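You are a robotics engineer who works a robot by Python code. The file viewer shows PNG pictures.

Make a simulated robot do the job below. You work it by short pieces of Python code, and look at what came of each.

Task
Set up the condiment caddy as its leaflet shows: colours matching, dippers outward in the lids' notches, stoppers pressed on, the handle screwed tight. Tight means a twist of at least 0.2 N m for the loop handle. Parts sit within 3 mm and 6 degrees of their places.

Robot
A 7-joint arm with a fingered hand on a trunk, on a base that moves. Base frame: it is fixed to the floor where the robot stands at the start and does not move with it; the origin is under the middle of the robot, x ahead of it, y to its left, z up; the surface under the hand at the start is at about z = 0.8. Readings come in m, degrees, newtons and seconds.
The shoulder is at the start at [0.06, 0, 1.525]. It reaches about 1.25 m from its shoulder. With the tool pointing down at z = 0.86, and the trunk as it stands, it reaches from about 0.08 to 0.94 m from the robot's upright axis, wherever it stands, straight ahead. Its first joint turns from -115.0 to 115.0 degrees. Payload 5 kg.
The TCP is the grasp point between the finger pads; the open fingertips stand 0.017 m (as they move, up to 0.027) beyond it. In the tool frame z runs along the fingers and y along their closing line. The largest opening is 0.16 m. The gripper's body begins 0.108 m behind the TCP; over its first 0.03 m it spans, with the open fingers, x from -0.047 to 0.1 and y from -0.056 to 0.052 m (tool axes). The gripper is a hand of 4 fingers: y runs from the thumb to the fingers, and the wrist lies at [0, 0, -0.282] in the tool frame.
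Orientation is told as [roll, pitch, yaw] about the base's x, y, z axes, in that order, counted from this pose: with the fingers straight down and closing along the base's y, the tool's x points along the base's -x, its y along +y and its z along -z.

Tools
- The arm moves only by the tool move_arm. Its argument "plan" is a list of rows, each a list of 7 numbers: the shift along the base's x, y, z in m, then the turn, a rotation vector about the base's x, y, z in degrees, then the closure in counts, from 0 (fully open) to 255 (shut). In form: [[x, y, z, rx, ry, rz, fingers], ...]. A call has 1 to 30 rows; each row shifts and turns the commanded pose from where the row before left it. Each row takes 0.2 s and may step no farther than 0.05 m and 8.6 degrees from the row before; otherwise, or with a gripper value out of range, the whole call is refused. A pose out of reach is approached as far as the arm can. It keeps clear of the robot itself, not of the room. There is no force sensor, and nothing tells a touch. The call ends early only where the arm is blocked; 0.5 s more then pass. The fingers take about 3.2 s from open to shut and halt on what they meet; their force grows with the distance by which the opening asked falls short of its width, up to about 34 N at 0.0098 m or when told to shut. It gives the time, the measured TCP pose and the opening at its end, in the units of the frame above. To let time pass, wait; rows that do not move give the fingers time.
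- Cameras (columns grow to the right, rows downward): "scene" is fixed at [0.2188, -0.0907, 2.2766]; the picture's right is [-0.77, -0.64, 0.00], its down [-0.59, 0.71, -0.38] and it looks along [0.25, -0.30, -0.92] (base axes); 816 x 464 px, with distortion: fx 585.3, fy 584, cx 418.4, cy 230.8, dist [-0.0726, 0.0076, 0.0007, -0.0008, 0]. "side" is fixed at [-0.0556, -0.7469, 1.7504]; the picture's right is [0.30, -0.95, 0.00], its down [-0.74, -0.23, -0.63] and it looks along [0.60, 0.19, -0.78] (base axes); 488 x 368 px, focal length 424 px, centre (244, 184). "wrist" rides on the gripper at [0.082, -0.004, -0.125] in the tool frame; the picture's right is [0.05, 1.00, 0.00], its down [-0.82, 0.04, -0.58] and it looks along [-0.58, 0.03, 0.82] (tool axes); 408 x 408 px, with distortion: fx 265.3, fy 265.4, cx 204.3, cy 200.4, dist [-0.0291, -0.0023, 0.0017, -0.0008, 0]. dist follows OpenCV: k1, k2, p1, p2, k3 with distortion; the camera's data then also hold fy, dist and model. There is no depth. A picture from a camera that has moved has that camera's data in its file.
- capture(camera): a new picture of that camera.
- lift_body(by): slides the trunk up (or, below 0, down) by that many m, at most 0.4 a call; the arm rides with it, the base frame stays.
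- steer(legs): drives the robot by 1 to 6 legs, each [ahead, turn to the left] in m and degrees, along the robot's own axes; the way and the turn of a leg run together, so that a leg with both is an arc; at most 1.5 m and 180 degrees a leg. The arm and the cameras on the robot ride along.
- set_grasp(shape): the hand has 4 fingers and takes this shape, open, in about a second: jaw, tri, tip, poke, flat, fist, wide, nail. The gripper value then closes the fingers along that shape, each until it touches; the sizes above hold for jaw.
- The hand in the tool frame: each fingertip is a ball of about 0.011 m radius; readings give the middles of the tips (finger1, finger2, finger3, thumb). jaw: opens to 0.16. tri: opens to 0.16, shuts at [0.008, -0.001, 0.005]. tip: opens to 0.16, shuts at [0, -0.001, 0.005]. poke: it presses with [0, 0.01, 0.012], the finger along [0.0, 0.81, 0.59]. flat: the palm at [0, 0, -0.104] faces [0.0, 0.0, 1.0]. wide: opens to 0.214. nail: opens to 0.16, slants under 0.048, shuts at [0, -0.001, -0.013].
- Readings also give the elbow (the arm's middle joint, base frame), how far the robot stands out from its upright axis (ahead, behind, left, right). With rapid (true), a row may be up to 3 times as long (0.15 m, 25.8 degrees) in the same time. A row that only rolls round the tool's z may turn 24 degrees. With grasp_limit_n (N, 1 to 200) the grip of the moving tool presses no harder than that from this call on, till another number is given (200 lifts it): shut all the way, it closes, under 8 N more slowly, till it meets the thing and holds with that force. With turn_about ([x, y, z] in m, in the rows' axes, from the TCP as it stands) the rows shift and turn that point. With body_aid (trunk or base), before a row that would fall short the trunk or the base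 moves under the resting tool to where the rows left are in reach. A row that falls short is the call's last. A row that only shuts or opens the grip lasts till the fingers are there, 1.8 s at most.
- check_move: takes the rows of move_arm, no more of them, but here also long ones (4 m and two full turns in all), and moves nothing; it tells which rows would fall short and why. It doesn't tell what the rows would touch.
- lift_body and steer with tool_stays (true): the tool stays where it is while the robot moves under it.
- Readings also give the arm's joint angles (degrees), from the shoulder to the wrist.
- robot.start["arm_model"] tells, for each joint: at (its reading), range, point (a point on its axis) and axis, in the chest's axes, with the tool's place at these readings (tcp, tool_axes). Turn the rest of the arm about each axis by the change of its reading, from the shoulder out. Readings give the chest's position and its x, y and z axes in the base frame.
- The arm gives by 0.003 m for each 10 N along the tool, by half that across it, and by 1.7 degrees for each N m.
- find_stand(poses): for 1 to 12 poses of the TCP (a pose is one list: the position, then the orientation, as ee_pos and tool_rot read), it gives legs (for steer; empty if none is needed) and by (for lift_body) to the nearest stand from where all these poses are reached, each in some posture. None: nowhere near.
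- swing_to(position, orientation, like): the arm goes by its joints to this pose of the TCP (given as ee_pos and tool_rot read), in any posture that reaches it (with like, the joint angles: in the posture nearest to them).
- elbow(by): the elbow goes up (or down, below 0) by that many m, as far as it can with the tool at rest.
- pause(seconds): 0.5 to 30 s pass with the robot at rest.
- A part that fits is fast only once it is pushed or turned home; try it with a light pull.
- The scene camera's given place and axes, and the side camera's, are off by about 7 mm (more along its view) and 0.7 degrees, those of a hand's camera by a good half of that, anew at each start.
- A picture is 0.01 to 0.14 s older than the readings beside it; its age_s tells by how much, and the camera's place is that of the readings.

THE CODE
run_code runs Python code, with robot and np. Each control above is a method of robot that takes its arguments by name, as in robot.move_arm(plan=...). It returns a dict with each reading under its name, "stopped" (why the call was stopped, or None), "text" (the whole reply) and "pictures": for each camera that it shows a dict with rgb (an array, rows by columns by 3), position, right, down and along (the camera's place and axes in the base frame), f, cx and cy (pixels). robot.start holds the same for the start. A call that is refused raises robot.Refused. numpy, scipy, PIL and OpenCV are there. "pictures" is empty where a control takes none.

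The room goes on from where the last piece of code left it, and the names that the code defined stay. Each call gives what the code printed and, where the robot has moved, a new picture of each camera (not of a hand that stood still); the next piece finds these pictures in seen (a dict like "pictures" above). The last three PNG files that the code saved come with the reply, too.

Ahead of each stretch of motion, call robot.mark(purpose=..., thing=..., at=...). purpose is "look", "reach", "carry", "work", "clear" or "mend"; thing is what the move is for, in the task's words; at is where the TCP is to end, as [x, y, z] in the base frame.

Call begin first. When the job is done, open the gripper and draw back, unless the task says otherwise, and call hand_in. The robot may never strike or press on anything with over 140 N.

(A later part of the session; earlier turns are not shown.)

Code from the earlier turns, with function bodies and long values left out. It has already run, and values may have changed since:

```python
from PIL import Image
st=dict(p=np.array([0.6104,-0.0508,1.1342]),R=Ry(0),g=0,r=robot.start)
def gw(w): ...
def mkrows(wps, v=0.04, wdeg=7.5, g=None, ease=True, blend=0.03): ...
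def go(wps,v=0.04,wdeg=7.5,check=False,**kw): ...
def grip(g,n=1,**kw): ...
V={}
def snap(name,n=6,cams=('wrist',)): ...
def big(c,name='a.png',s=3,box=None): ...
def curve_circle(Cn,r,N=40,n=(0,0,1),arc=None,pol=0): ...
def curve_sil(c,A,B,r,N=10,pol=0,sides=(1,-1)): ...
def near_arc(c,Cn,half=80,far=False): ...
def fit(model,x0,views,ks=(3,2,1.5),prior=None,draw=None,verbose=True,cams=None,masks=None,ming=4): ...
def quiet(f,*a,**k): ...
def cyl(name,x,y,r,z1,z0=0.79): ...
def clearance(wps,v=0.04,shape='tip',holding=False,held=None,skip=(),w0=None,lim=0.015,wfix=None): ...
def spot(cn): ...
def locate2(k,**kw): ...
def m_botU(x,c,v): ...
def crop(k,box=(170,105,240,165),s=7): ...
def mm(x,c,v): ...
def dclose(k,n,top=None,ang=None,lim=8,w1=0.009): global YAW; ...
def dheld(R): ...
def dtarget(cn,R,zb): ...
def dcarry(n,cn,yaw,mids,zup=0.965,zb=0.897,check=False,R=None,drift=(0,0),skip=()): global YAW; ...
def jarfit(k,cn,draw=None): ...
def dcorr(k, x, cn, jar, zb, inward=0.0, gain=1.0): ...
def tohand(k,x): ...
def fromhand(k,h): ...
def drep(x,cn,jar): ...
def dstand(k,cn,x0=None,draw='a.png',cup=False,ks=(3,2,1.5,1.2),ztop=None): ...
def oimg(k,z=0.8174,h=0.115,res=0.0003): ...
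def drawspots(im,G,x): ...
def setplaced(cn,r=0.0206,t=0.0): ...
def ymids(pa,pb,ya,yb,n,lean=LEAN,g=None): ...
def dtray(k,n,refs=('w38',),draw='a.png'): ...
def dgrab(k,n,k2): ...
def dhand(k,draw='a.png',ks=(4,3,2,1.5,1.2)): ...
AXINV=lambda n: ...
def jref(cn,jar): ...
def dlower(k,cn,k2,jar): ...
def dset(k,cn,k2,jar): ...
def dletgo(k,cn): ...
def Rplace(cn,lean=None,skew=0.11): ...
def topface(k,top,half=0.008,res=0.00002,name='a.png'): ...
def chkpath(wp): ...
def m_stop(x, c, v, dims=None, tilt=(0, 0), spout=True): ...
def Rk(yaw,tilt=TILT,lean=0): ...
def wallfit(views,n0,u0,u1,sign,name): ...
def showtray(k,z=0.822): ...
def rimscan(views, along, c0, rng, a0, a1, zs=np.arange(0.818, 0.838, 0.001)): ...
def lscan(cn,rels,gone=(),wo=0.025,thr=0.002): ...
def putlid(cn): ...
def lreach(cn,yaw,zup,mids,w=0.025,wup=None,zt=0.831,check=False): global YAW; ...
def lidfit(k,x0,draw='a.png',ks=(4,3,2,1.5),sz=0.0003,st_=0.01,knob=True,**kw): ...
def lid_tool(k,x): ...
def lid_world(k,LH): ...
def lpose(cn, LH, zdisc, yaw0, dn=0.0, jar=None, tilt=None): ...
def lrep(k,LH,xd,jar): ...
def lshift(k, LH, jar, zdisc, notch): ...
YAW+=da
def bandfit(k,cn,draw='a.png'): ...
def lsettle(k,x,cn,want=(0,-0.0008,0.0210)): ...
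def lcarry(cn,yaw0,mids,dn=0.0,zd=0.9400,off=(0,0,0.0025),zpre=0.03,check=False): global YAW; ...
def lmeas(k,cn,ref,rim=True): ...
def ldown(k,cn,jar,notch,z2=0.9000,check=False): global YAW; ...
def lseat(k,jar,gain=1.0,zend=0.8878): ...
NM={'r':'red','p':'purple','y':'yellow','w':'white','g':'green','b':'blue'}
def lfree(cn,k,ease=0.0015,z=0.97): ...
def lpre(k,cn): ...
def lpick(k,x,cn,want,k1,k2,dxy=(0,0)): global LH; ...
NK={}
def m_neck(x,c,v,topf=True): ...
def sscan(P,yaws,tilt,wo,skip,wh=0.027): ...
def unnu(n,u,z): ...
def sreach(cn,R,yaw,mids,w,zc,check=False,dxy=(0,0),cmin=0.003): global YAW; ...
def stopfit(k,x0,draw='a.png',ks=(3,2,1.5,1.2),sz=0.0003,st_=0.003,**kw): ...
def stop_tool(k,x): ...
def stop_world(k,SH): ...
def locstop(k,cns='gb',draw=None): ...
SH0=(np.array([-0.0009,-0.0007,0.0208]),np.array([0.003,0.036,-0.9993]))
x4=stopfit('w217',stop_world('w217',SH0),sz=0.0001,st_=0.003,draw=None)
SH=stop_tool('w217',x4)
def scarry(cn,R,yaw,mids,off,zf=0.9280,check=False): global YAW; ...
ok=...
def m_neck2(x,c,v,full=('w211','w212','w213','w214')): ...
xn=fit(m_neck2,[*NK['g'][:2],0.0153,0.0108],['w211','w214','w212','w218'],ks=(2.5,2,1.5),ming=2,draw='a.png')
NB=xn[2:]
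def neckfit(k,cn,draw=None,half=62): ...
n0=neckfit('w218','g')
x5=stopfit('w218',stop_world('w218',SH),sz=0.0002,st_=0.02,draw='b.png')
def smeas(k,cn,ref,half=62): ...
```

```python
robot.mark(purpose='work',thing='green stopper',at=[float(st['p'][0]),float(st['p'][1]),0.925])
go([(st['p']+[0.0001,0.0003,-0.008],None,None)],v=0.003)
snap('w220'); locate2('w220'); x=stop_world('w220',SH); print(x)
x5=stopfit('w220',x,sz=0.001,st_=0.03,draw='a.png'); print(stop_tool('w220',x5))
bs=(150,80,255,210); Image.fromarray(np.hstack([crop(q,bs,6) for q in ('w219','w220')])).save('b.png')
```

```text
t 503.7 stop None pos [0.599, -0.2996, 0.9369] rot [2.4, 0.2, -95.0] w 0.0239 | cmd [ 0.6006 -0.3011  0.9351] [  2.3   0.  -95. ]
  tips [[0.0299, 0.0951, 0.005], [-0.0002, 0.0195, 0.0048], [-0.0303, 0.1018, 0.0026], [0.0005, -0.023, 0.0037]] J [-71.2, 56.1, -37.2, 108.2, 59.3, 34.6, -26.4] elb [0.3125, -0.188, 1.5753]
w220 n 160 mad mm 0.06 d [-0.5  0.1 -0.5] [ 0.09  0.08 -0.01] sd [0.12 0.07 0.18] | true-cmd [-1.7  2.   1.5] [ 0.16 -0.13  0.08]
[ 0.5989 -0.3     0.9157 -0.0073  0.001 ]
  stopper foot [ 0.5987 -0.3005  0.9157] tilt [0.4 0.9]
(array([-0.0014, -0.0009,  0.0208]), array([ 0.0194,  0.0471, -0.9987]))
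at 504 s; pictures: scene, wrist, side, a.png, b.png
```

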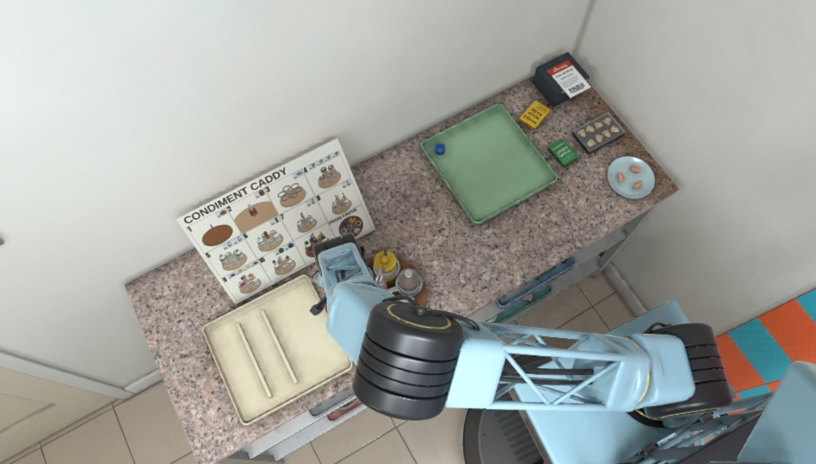

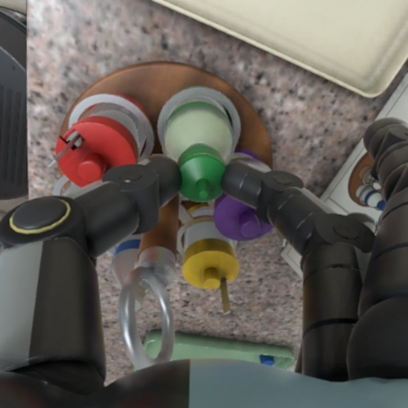

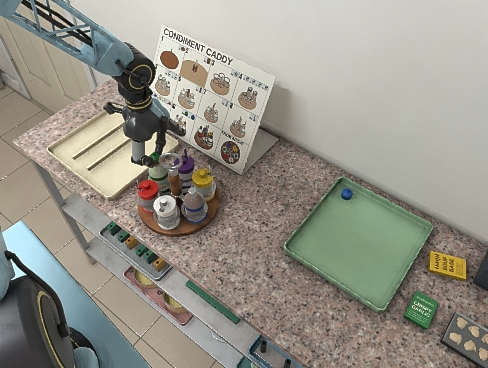

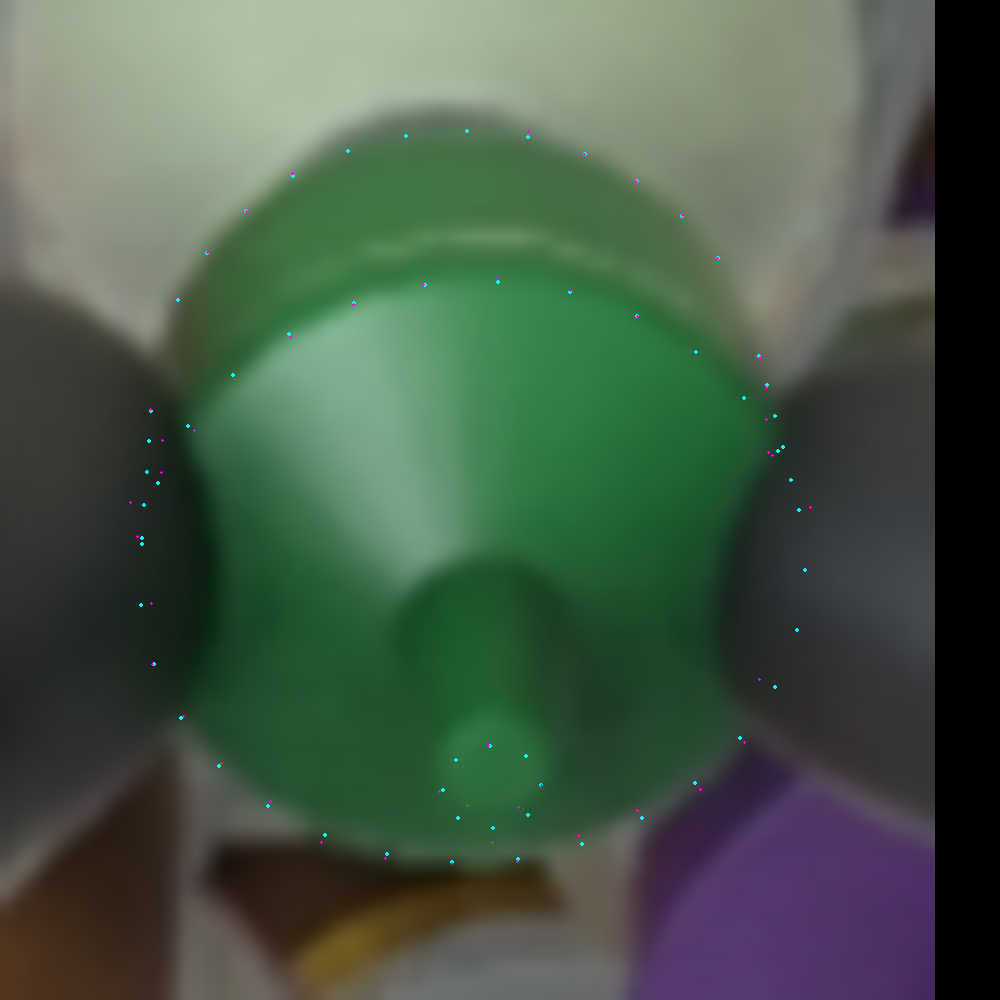

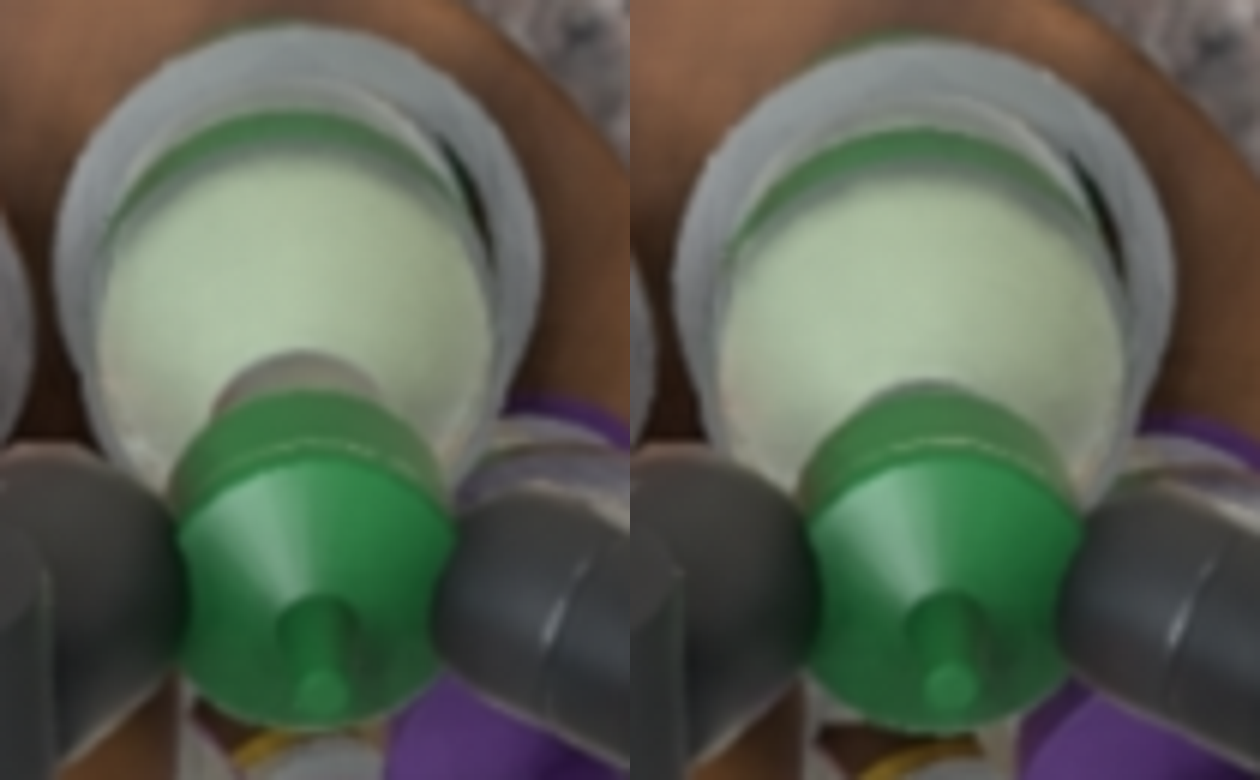

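```python
def spush(dz,k,ref,dxy=(0,0),v=0.003):
    go([(st['p']+[*dxy,-dz],None,None)],v=v)
    snap(k); locate2(k); x=stop_world(k,SH); print(x.round(4))
    x5=stopfit(k,x,sz=0.001,st_=0.03,draw='a.png'); print(stop_tool(k,x5))
    bs=(150,80,255,210); Image.fromarray(np.hstack([crop(q,bs,6) for q in (ref,k)])).save('b.png'); return x5
x5=spush(0.010,'w221','w220',dxy=(-0.0003,0))
```

```text
t 504.9 stop None pos [0.5991, -0.298, 0.9294] rot [2.4, 0.2, -95.0] w 0.0239 | cmd [ 0.6003 -0.3011  0.9251] [  2.3   0.  -95. ]
  tips [[0.0299, 0.0951, 0.005], [-0.0002, 0.0195, 0.0048], [-0.0303, 0.1018, 0.0026], [0.0005, -0.023, 0.0037]] J [-70.7, 56.7, -36.5, 107.9, 59.8, 33.9, -26.8] elb [0.3193, -0.1839, 1.5698]
w221 n 160 mad mm 0.06 d [-1.2  0.8 -0.1] [ 0.08 -0.02 -0.  ] sd [0.14 0.07 0.18] | true-cmd [-1.1  2.4  3.5] [ 0.17 -0.19  0.07]
[ 0.5993 -0.2995  0.9077 -0.0084  0.0008]
  stopper foot [ 0.5992 -0.3003  0.9065] tilt [ 0.5 -0.1]
(array([-0.0017, -0.0008,  0.0221]), array([ 0.0019,  0.0512, -0.9987]))
at 505 s; pictures: scene, wrist, side, a.png, b.png
```

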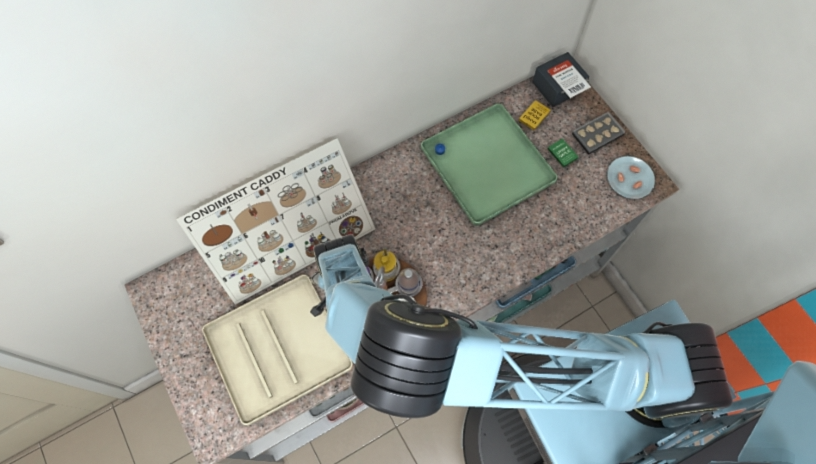

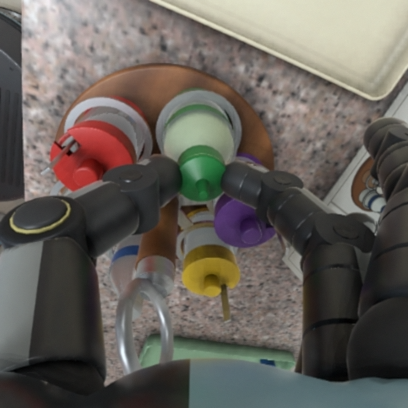

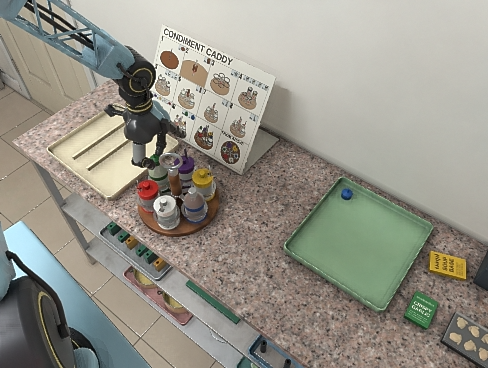

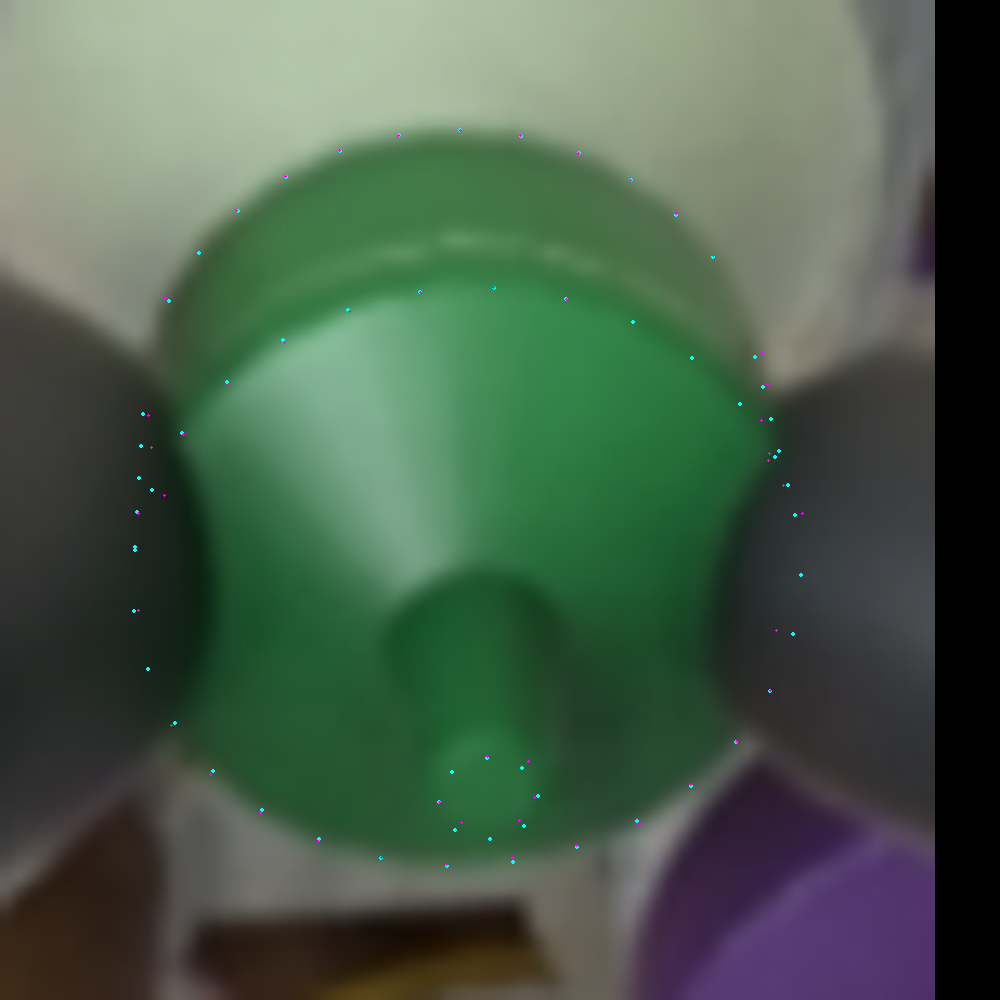

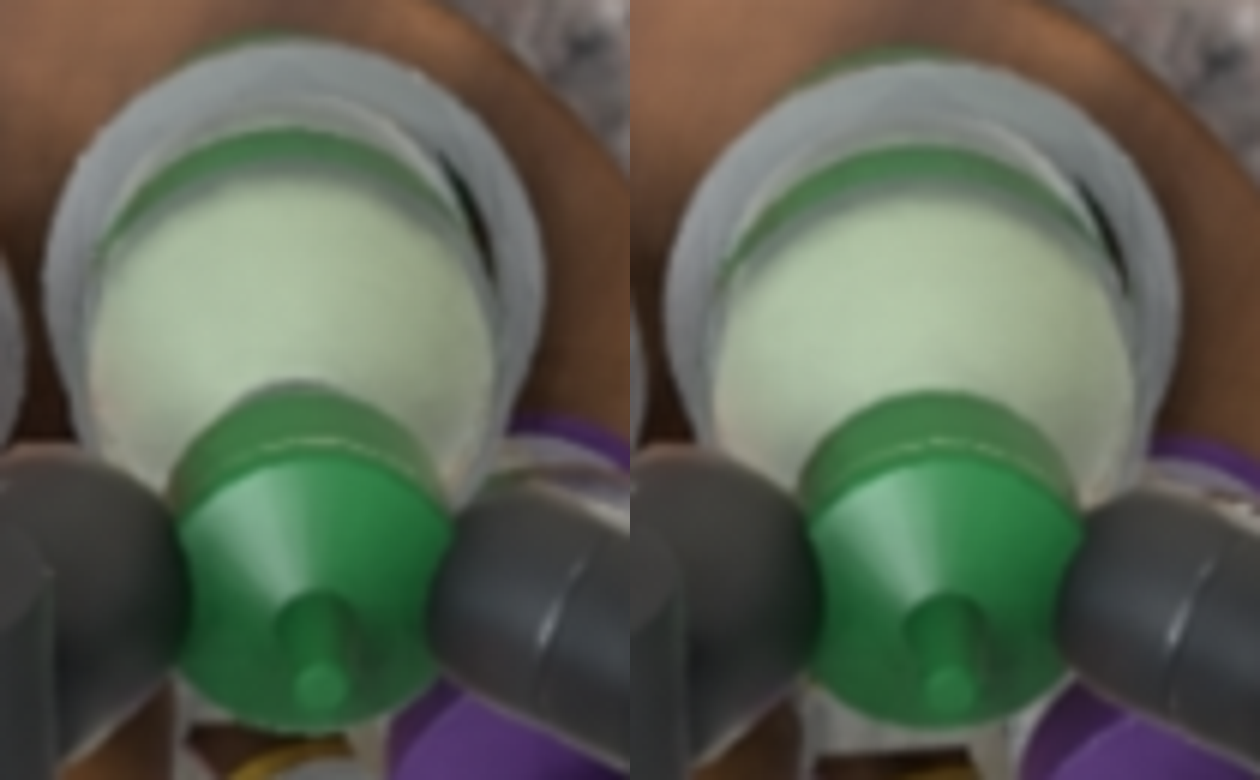

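```python
x5=spush(0.005,'w222','w221',dxy=(-0.0004,-0.0003),v=0.002)
```

```text
!!!! time_s: 505.9
ee_pos: [0.5996, -0.3001, 0.9267]
tool_rot: [2.5, 0.2, -95.0]
grip_width: 0.0245
shape: tip
fingertips: [[0.0299, 0.0951, 0.005], [-0.0002, 0.0195, 0.0048], [-0.0303, 0.1018, 0.0026], [0.0005, -0.023, 0.0037]]
joint angles: [-70.4, 56.7, -36.1, 108.0, 60.0, 33.6, -27.1]
elbow: [0.3183, -0.1882, 1.5708]
joints allow a turn about the tool's z of: [210.0, -250.0]
trunk travel left (down, up): [-0.679, 0.311]
robot x, y, heading: [-0.0677, -0.4462, -26.3]
stands out: [0.654, 0.31, 0.526, 0.35]
chest position: [-0.0688, -0.4437, 1.3244]
chest axes: [[0.8939, -0.4482, 0.0004], [0.4482, 0.8939, 0.0], [-0.0004, 0.0001, 1.0]]
t 505.9 stop None pos [0.5996, -0.3001, 0.9267] rot [2.5, 0.2, -95.0] w 0.0245 | cmd [ 0.5999 -0.3014  0.9201] [  2.3   0.  -95. ]
  tips [[0.0299, 0.0951, 0.005], [-0.0002, 0.0195, 0.0048], [-0.0303, 0.1018, 0.0026], [0.0005, -0.023, 0.0037]] J [-70.4, 56.7, -36.1, 108.0, 60.0, 33.6, -27.1] elb [0.3183, -0.1882, 1.5708]
w222 n 160 mad mm 0.06 d [-0.7  0.5 -0.2] [-0.03 -0.02  0.01] sd [0.13 0.07 0.18] | true-cmd [-1.3  1.8  6.9] [ 0.24 -0.32  0.07]
[ 0.5987 -0.3004  0.9061 -0.0105 -0.0004]
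  stopper foot [ 0.5986 -0.3011  0.906 ] tilt [ 0.  -1.1]
(array([-0.0015, -0.0008,  0.021 ]), array([-0.0139,  0.0472, -0.9988]))
at 506 s; pictures: scene, wrist, side, a.png, b.png
```

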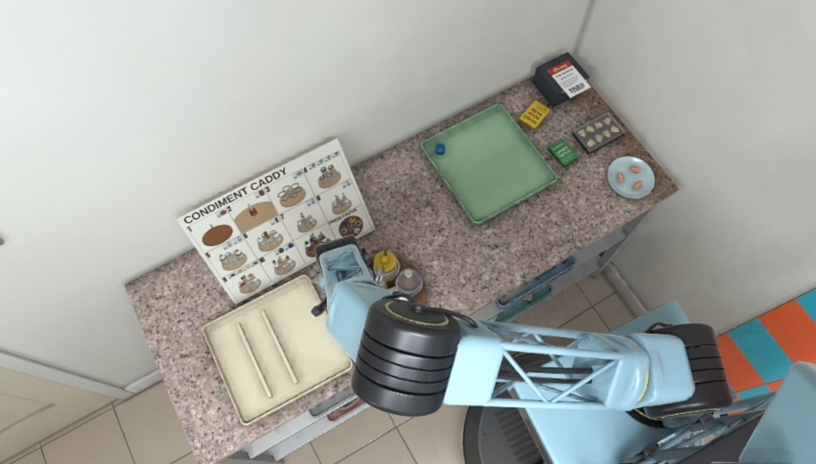

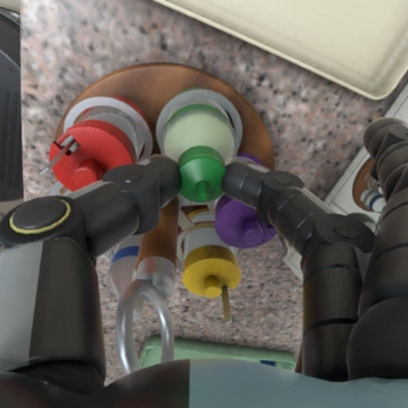

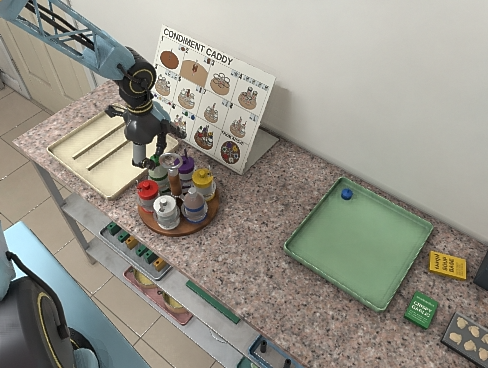

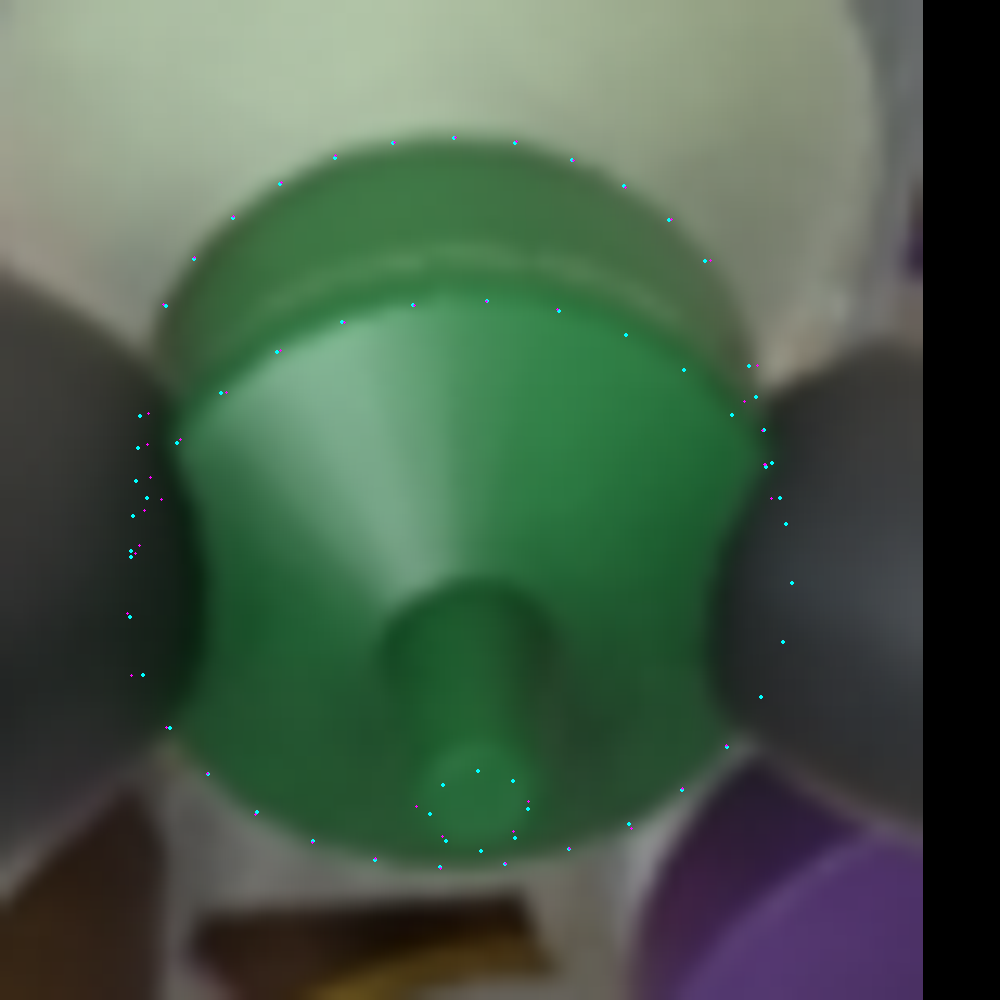

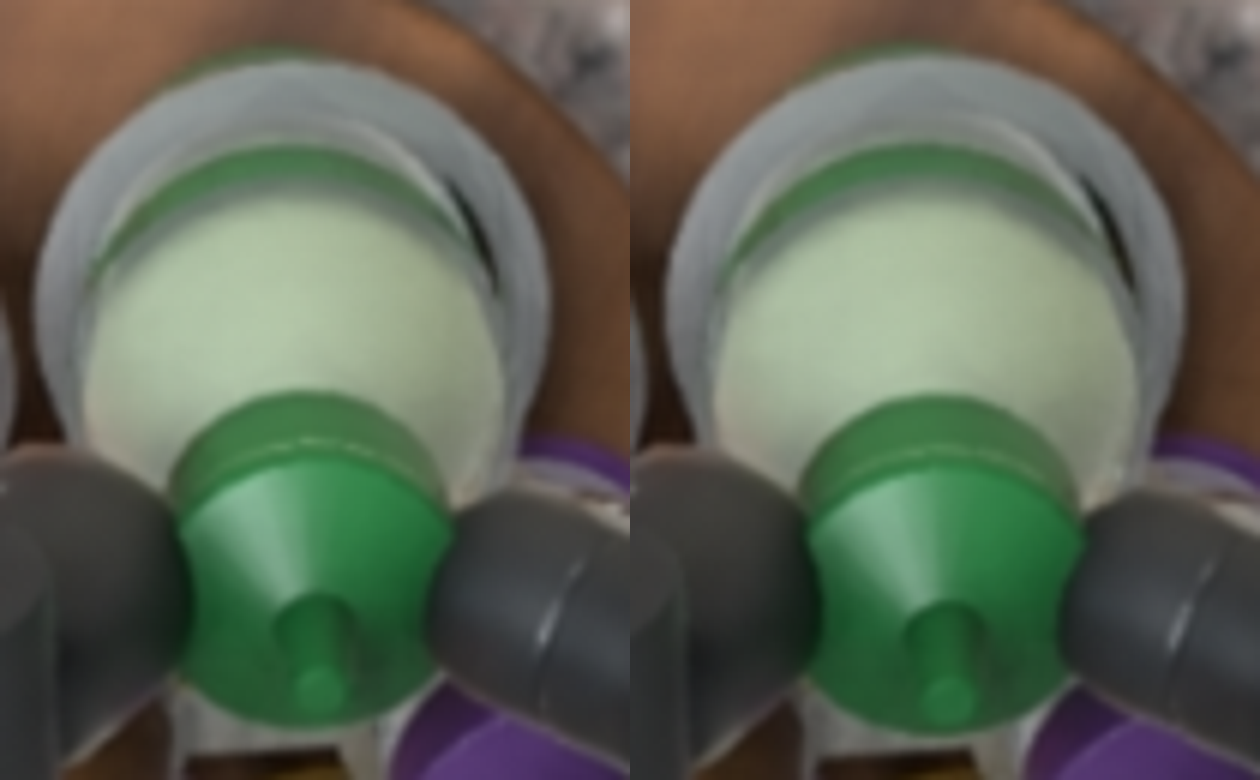

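```python
go([(st['p']+[0,0,-0.0045],None,None)],v=0.002,grasp_limit_n=30)
k='w223'; snap(k); locate2(k); x=stop_world(k,SH); print(x.round(4))
def stop_on(k,x0,xy,draw='a.png'):
    # height of a stopper that stands on the neck's axis, from its foot and top edges
    x=quiet(fit,lambda x,c,v:m_stop(x[:3],c,v,spout=False)[:2],np.r_[xy,x0[2]],[k] if isinstance(k,str) else k,ks=(3,2,1.5,1.2),ming=2,draw=draw,prior=lambda x:[(x[0]-xy[0])/0.0005,(x[1]-xy[1])/0.0005])
    print('  on neck',x.round(4)); return x
x5=stopfit(k,x,sz=0.001,st_=0.01,draw='a.png'); print(stop_tool(k,x5))
bs=(150,80,255,210); Image.fromarray(np.hstack([crop(q,bs,6) for q in ('w222',k)])).save('b.png')
```

```text
!!!! time_s: 506.7
ee_pos: [0.5989, -0.3004, 0.9262]
tool_rot: [2.5, 0.2, -95.0]
grip_width: 0.0256
shape: tip
fingertips: [[0.0299, 0.0951, 0.005], [-0.0002, 0.0195, 0.0048], [-0.0303, 0.1018, 0.0026], [-0.0002, -0.0216, 0.0022]]
joint angles: [-70.3, 56.9, -35.9, 107.9, 60.1, 33.4, -27.2]
elbow: [0.3188, -0.188, 1.5717]
joints allow a turn about the tool's z of: [210.0, -250.0]
trunk travel left (down, up): [-0.679, 0.311]
robot x, y, heading: [-0.0677, -0.4462, -26.3]
stands out: [0.654, 0.31, 0.526, 0.35]
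chest position: [-0.0693, -0.4438, 1.3244]
chest axes: [[0.8939, -0.4482, 0.0008], [0.4482, 0.8939, 0.0004], [-0.0009, 0.0, 1.0]]
t 506.7 stop None pos [0.5989, -0.3004, 0.9262] rot [2.5, 0.2, -95.0] w 0.0256 | cmd [ 0.5999 -0.3014  0.9156] [  2.3   0.  -95. ]
  tips [[0.0299, 0.0951, 0.005], [-0.0002, 0.0195, 0.0048], [-0.0303, 0.1018, 0.0026], [-0.0002, -0.0216, 0.0022]] J [-70.3, 56.9, -35.9, 107.9, 60.1, 33.4, -27.2] elb [0.3188, -0.188, 1.5717]
w223 n 160 mad mm 0.06 d [-0.5  0.5  1.2] [-0.12 -0.01 -0.06] sd [0.14 0.08 0.18] | true-cmd [-1.1  1.9 10. ] [ 0.27 -0.41  0.07]
[ 0.5989 -0.3003  0.9047 -0.0122 -0.001 ]
  stopper foot [ 0.5991 -0.3009  0.9063] tilt [ 0.1 -0.9]
(array([-0.0014, -0.0005,  0.0192]), array([-0.0094,  0.049 , -0.9988]))
at 507 s; pictures: scene, wrist, side, a.png, b.png
```

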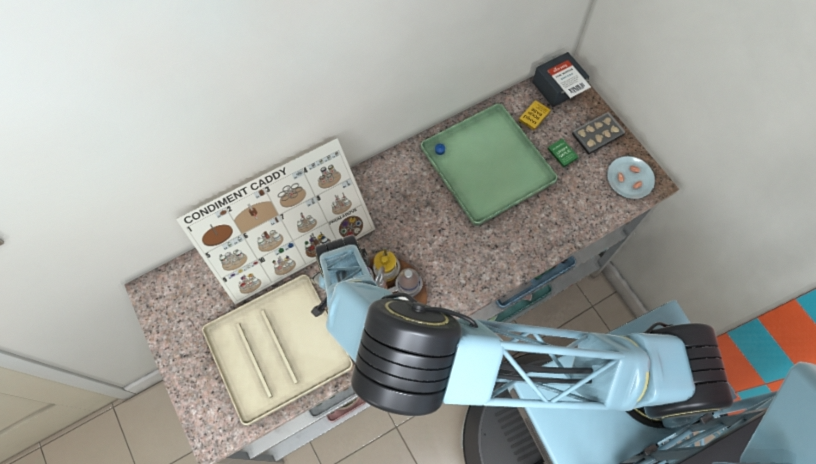

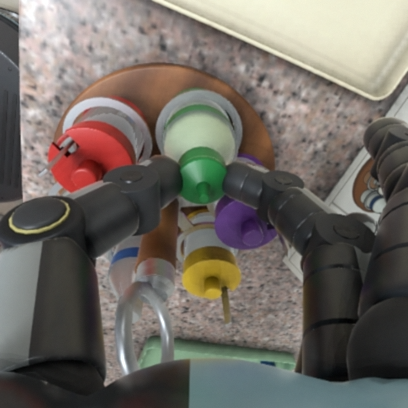

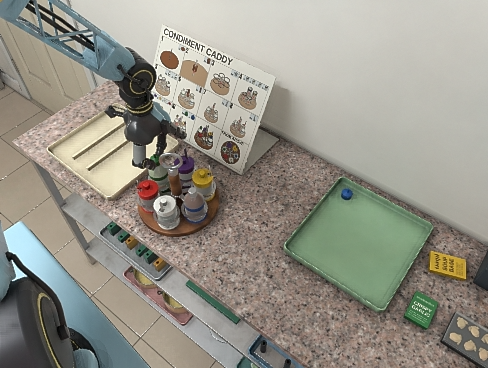

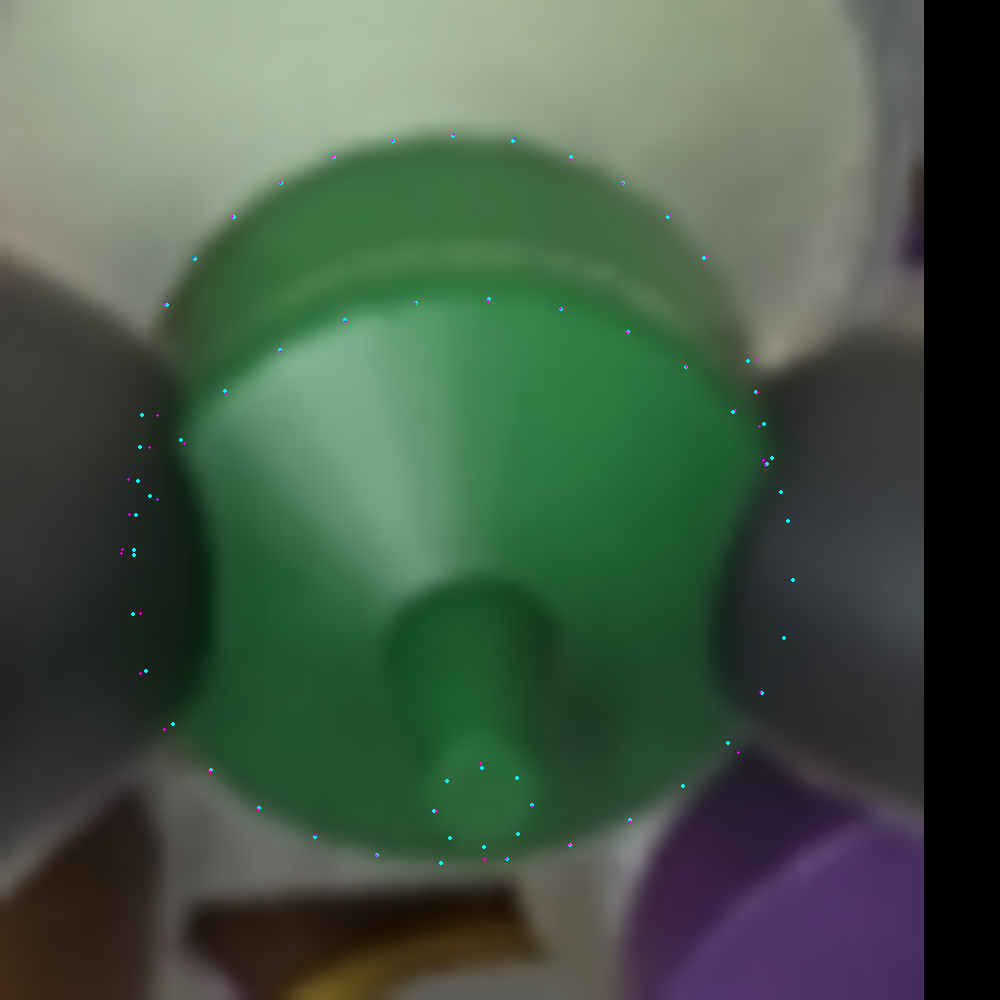

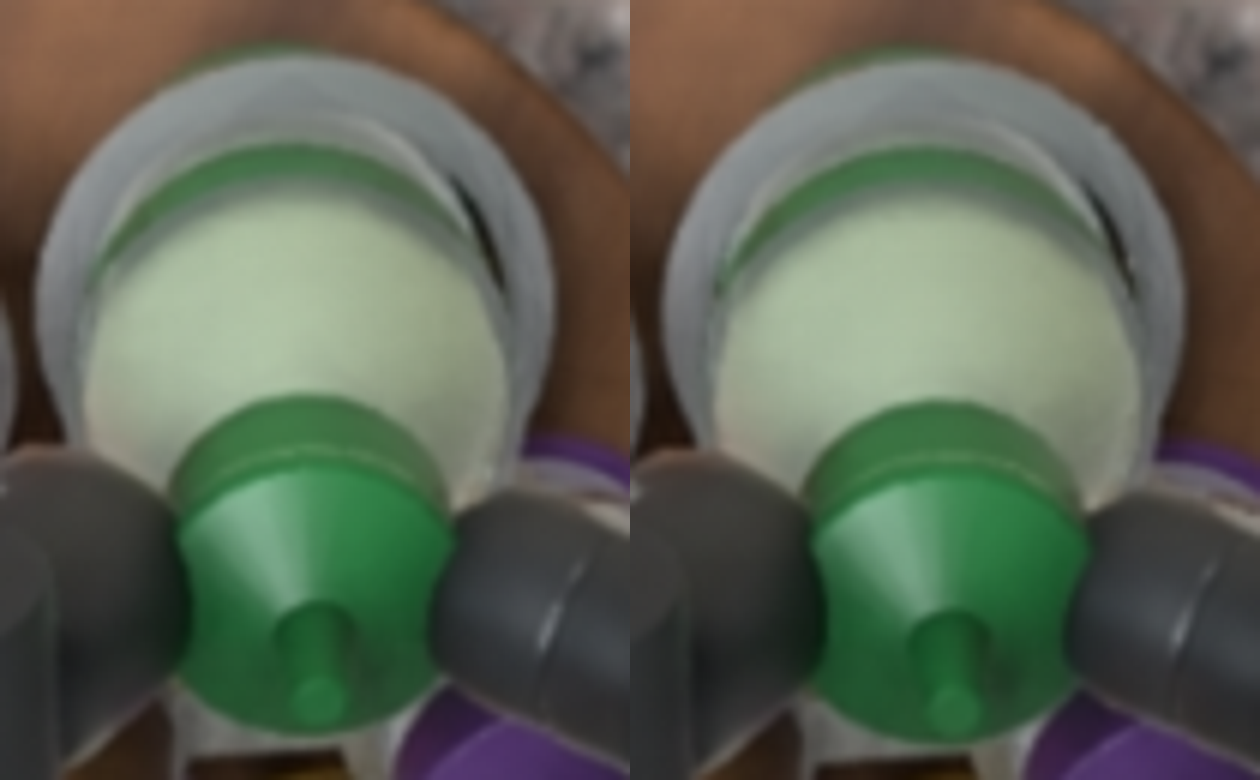

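```python
go([(np.r_[st['p'][:2],0.9295],None,None)],v=0.004,grasp_limit_n=20)
k='w224'; snap(k); locate2(k); x=stop_world(k,SH); print(x.round(4))
x5=stopfit(k,x,sz=0.001,st_=0.01,draw='a.png'); print(stop_tool(k,x5))
bs=(150,80,255,210); Image.fromarray(np.hstack([crop(q,bs,6) for q in ('w221',k)])).save('b.png')
```

```text
t 508.1 stop None pos [0.5978, -0.2992, 0.9332] rot [2.3, 0.2, -94.9] w 0.0241 | cmd [ 0.5999 -0.3014  0.9295] [  2.3   0.  -95. ]
  tips [[0.0299, 0.0951, 0.005], [-0.0002, 0.0195, 0.0048], [-0.0303, 0.1018, 0.0026], [-0.0004, -0.0227, 0.0035]] J [-71.2, 56.6, -37.2, 108.2, 60.3, 34.4, -27.2] elb [0.315, -0.1844, 1.5724]
w224 n 160 mad mm 0.05 d [-0.7 -0.3 -0.9] [-0.03  0.03 -0.08] sd [0.14 0.07 0.18] | true-cmd [-1.7  2.1  1.8] [ 0.23 -0.2   0.08]
[ 0.5982 -0.3002  0.9105 -0.0085 -0.0002]
  stopper foot [ 0.5981 -0.3006  0.9103] tilt [ 0.  -0.5]
(array([-0.0013, -0.0008,  0.021 ]), array([-0.0041,  0.0443, -0.999 ]))
at 508 s; pictures: scene, wrist, side, a.png, b.png
```

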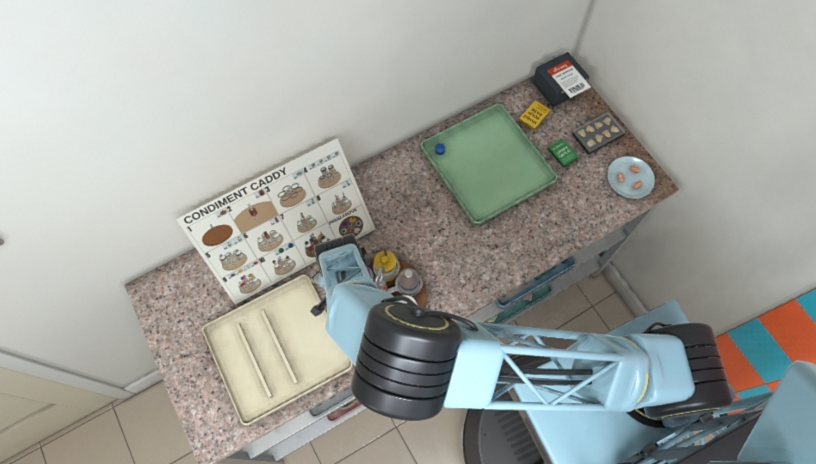

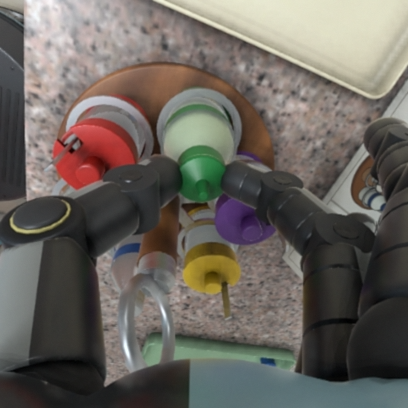

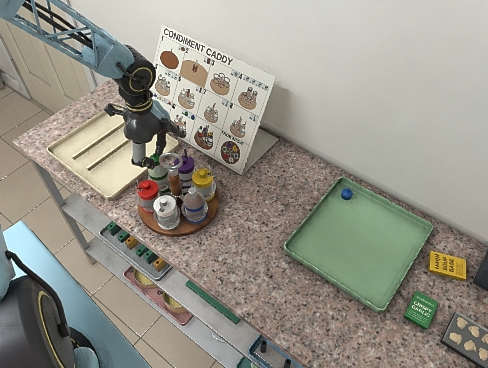

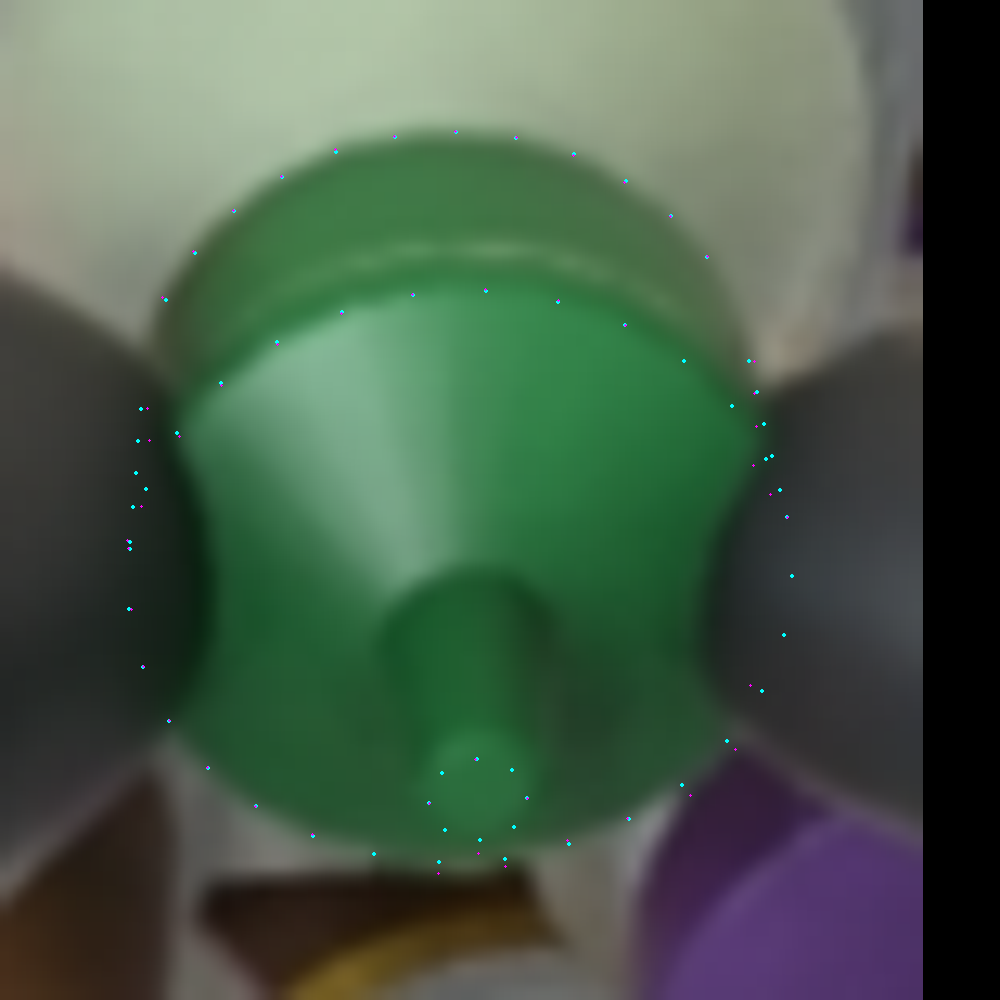

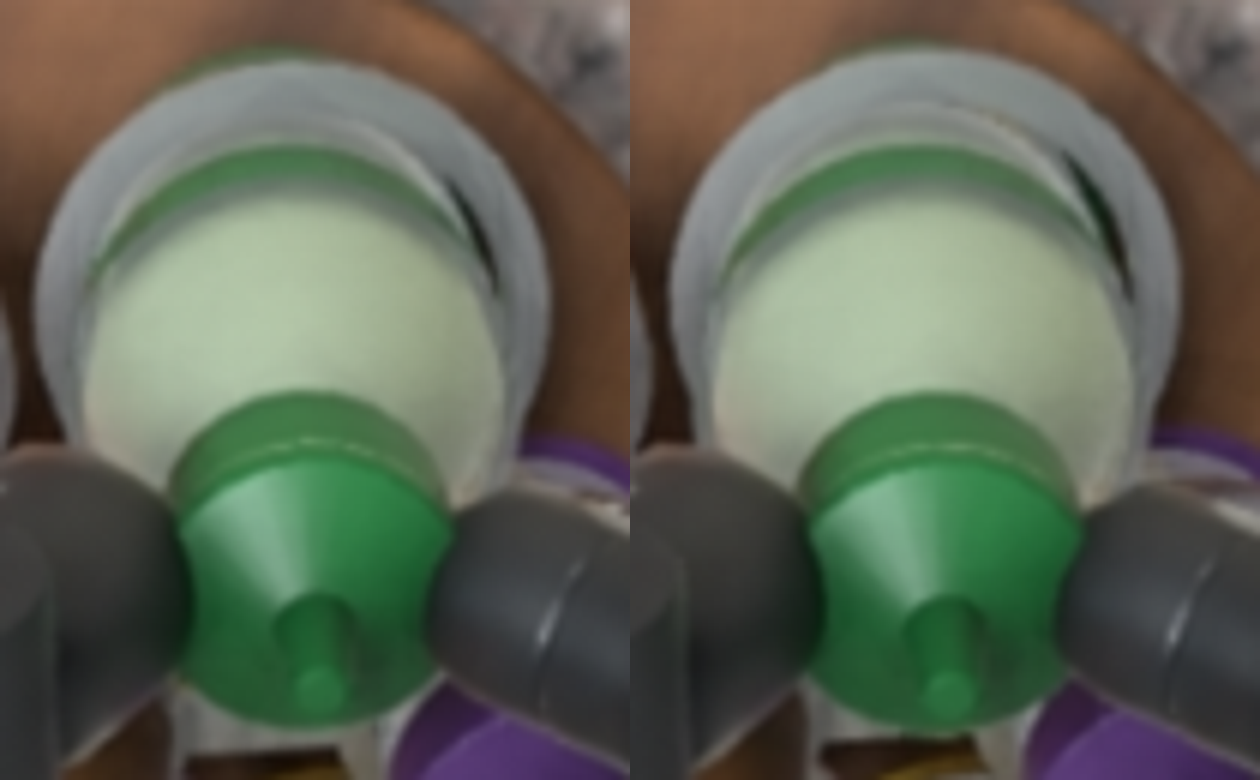

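```python
print(spot('g'))
go([(st['p']+[0.0001,-0.0008,-0.0062],None,None)],v=0.003)
k='w225'; snap(k); locate2(k); x=stop_world(k,SH); print(x.round(4))
def sfree(cn,k,w=0.042,z=0.985,ease=0.0008):
    robot.mark(purpose='clear',thing=NM[cn]+' stopper',at=[float(st['p'][0]),float(st['p'][1]),z])
    r=robot.move_arm(plan=[[0,0,ease,0,0,0,255.0],[0,0,0,0,0,0,255.0]],grasp_limit_n=2); st.update(p=st['p']+[0,0,ease],r=r); grip(gw(w))
    cyl('t'+cn,*NK[cn][:2],0.0148,0.925); cyl('t'+cn+'2',*NK[cn][:2],0.004,0.941)
    wp=[(st['p']+[0,0,0.012],None,None),(np.r_[st['p'][:2],z],None,None)]
    if clearance(wp,[0.008,0.025],skip=['t'+cn])>0.002:
        go(wp,[0.008,0.025]); snap(k); locate2(k); big(V[k],'b.png',2.5)
        x=stopfit(k,[*NK[cn][:2],0.907],sz=0.0005,st_=0.005); print('stopper-spot',((x[:2]-spot(cn))*1000).round(1))
if x[2]<0.9078: sfree('g','w226')
```

```text
[ 0.5985 -0.3016]
t 509.2 stop None pos [0.5985, -0.3005, 0.9279] rot [2.3, 0.2, -94.9] w 0.0242 | cmd [ 0.6    -0.3022  0.9233] [  2.3   0.  -95. ]
  tips [[0.0299, 0.0951, 0.005], [-0.0002, 0.0195, 0.0048], [-0.0303, 0.1018, 0.0026], [-0.0004, -0.0227, 0.0035]] J [-70.8, 57.0, -36.8, 107.9, 60.4, 34.2, -27.3] elb [0.3189, -0.1854, 1.5684]
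w225 n 160 mad mm 0.06 d [ 1.  -0.3 -1. ] [-0.01 -0.08 -0.02] sd [0.14 0.07 0.18] | true-cmd [-1.1  2.3  4.1] [ 0.22 -0.15  0.1 ]
[ 0.599  -0.3008  0.9066 -0.0076 -0.    ]
t 511.7 stop None pos [0.5988, -0.2997, 0.9259] rot [2.3, 0.3, -94.8] w 0.0418 | cmd [ 0.6    -0.3022  0.9241] [  2.3   0.  -95. ]
  tips [[0.0297, 0.1241, -0.0146], [-0.0005, 0.0309, 0.0071], [-0.03, 0.1213, -0.0114], [0.0001, -0.0337, 0.0042]] J [-70.8, 57.0, -36.7, 107.9, 60.4, 34.1, -27.3] elb [0.3173, -0.1848, 1.5675]
rows 5 clear: {'bg2': (14.0, 0, [0.0, -0.033, 0.004]), 'bg3': (6.9, 0, [0.0, -0.033, 0.004]), 'tg2': (15.0, 0, [0.0, -0.033, 0.004])}
t 513.2 stop None pos [0.5989, -0.3005, 0.9882] rot [2.3, 0.3, -94.8] w 0.0418 | cmd [ 0.6    -0.3022  0.985 ] [  2.3   0.  -95. ]
  tips [[0.0297, 0.1241, -0.0146], [-0.0005, 0.0309, 0.0071], [-0.0301, 0.1259, -0.0153], [0.0001, -0.0337, 0.0042]] J [-74.0, 52.1, -41.4, 109.4, 55.6, 38.2, -23.7] elb [0.2902, -0.1887, 1.6062]
w226 n 160 mad mm 0.05 d [ 0.8  0.1 -0.9] [ 0.05 -0.05 -0.07] sd [0.11 0.07 0.13] | true-cmd [-1.7  2.4  3.4] [ 0.21 -0.17  0.09]
  stopper foot [ 0.5977 -0.3003  0.9074] tilt [0.  0.3]
stopper-spot [-0.9  1.2]
at 513 s; pictures: scene, wrist, side, b.png, a.png
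```

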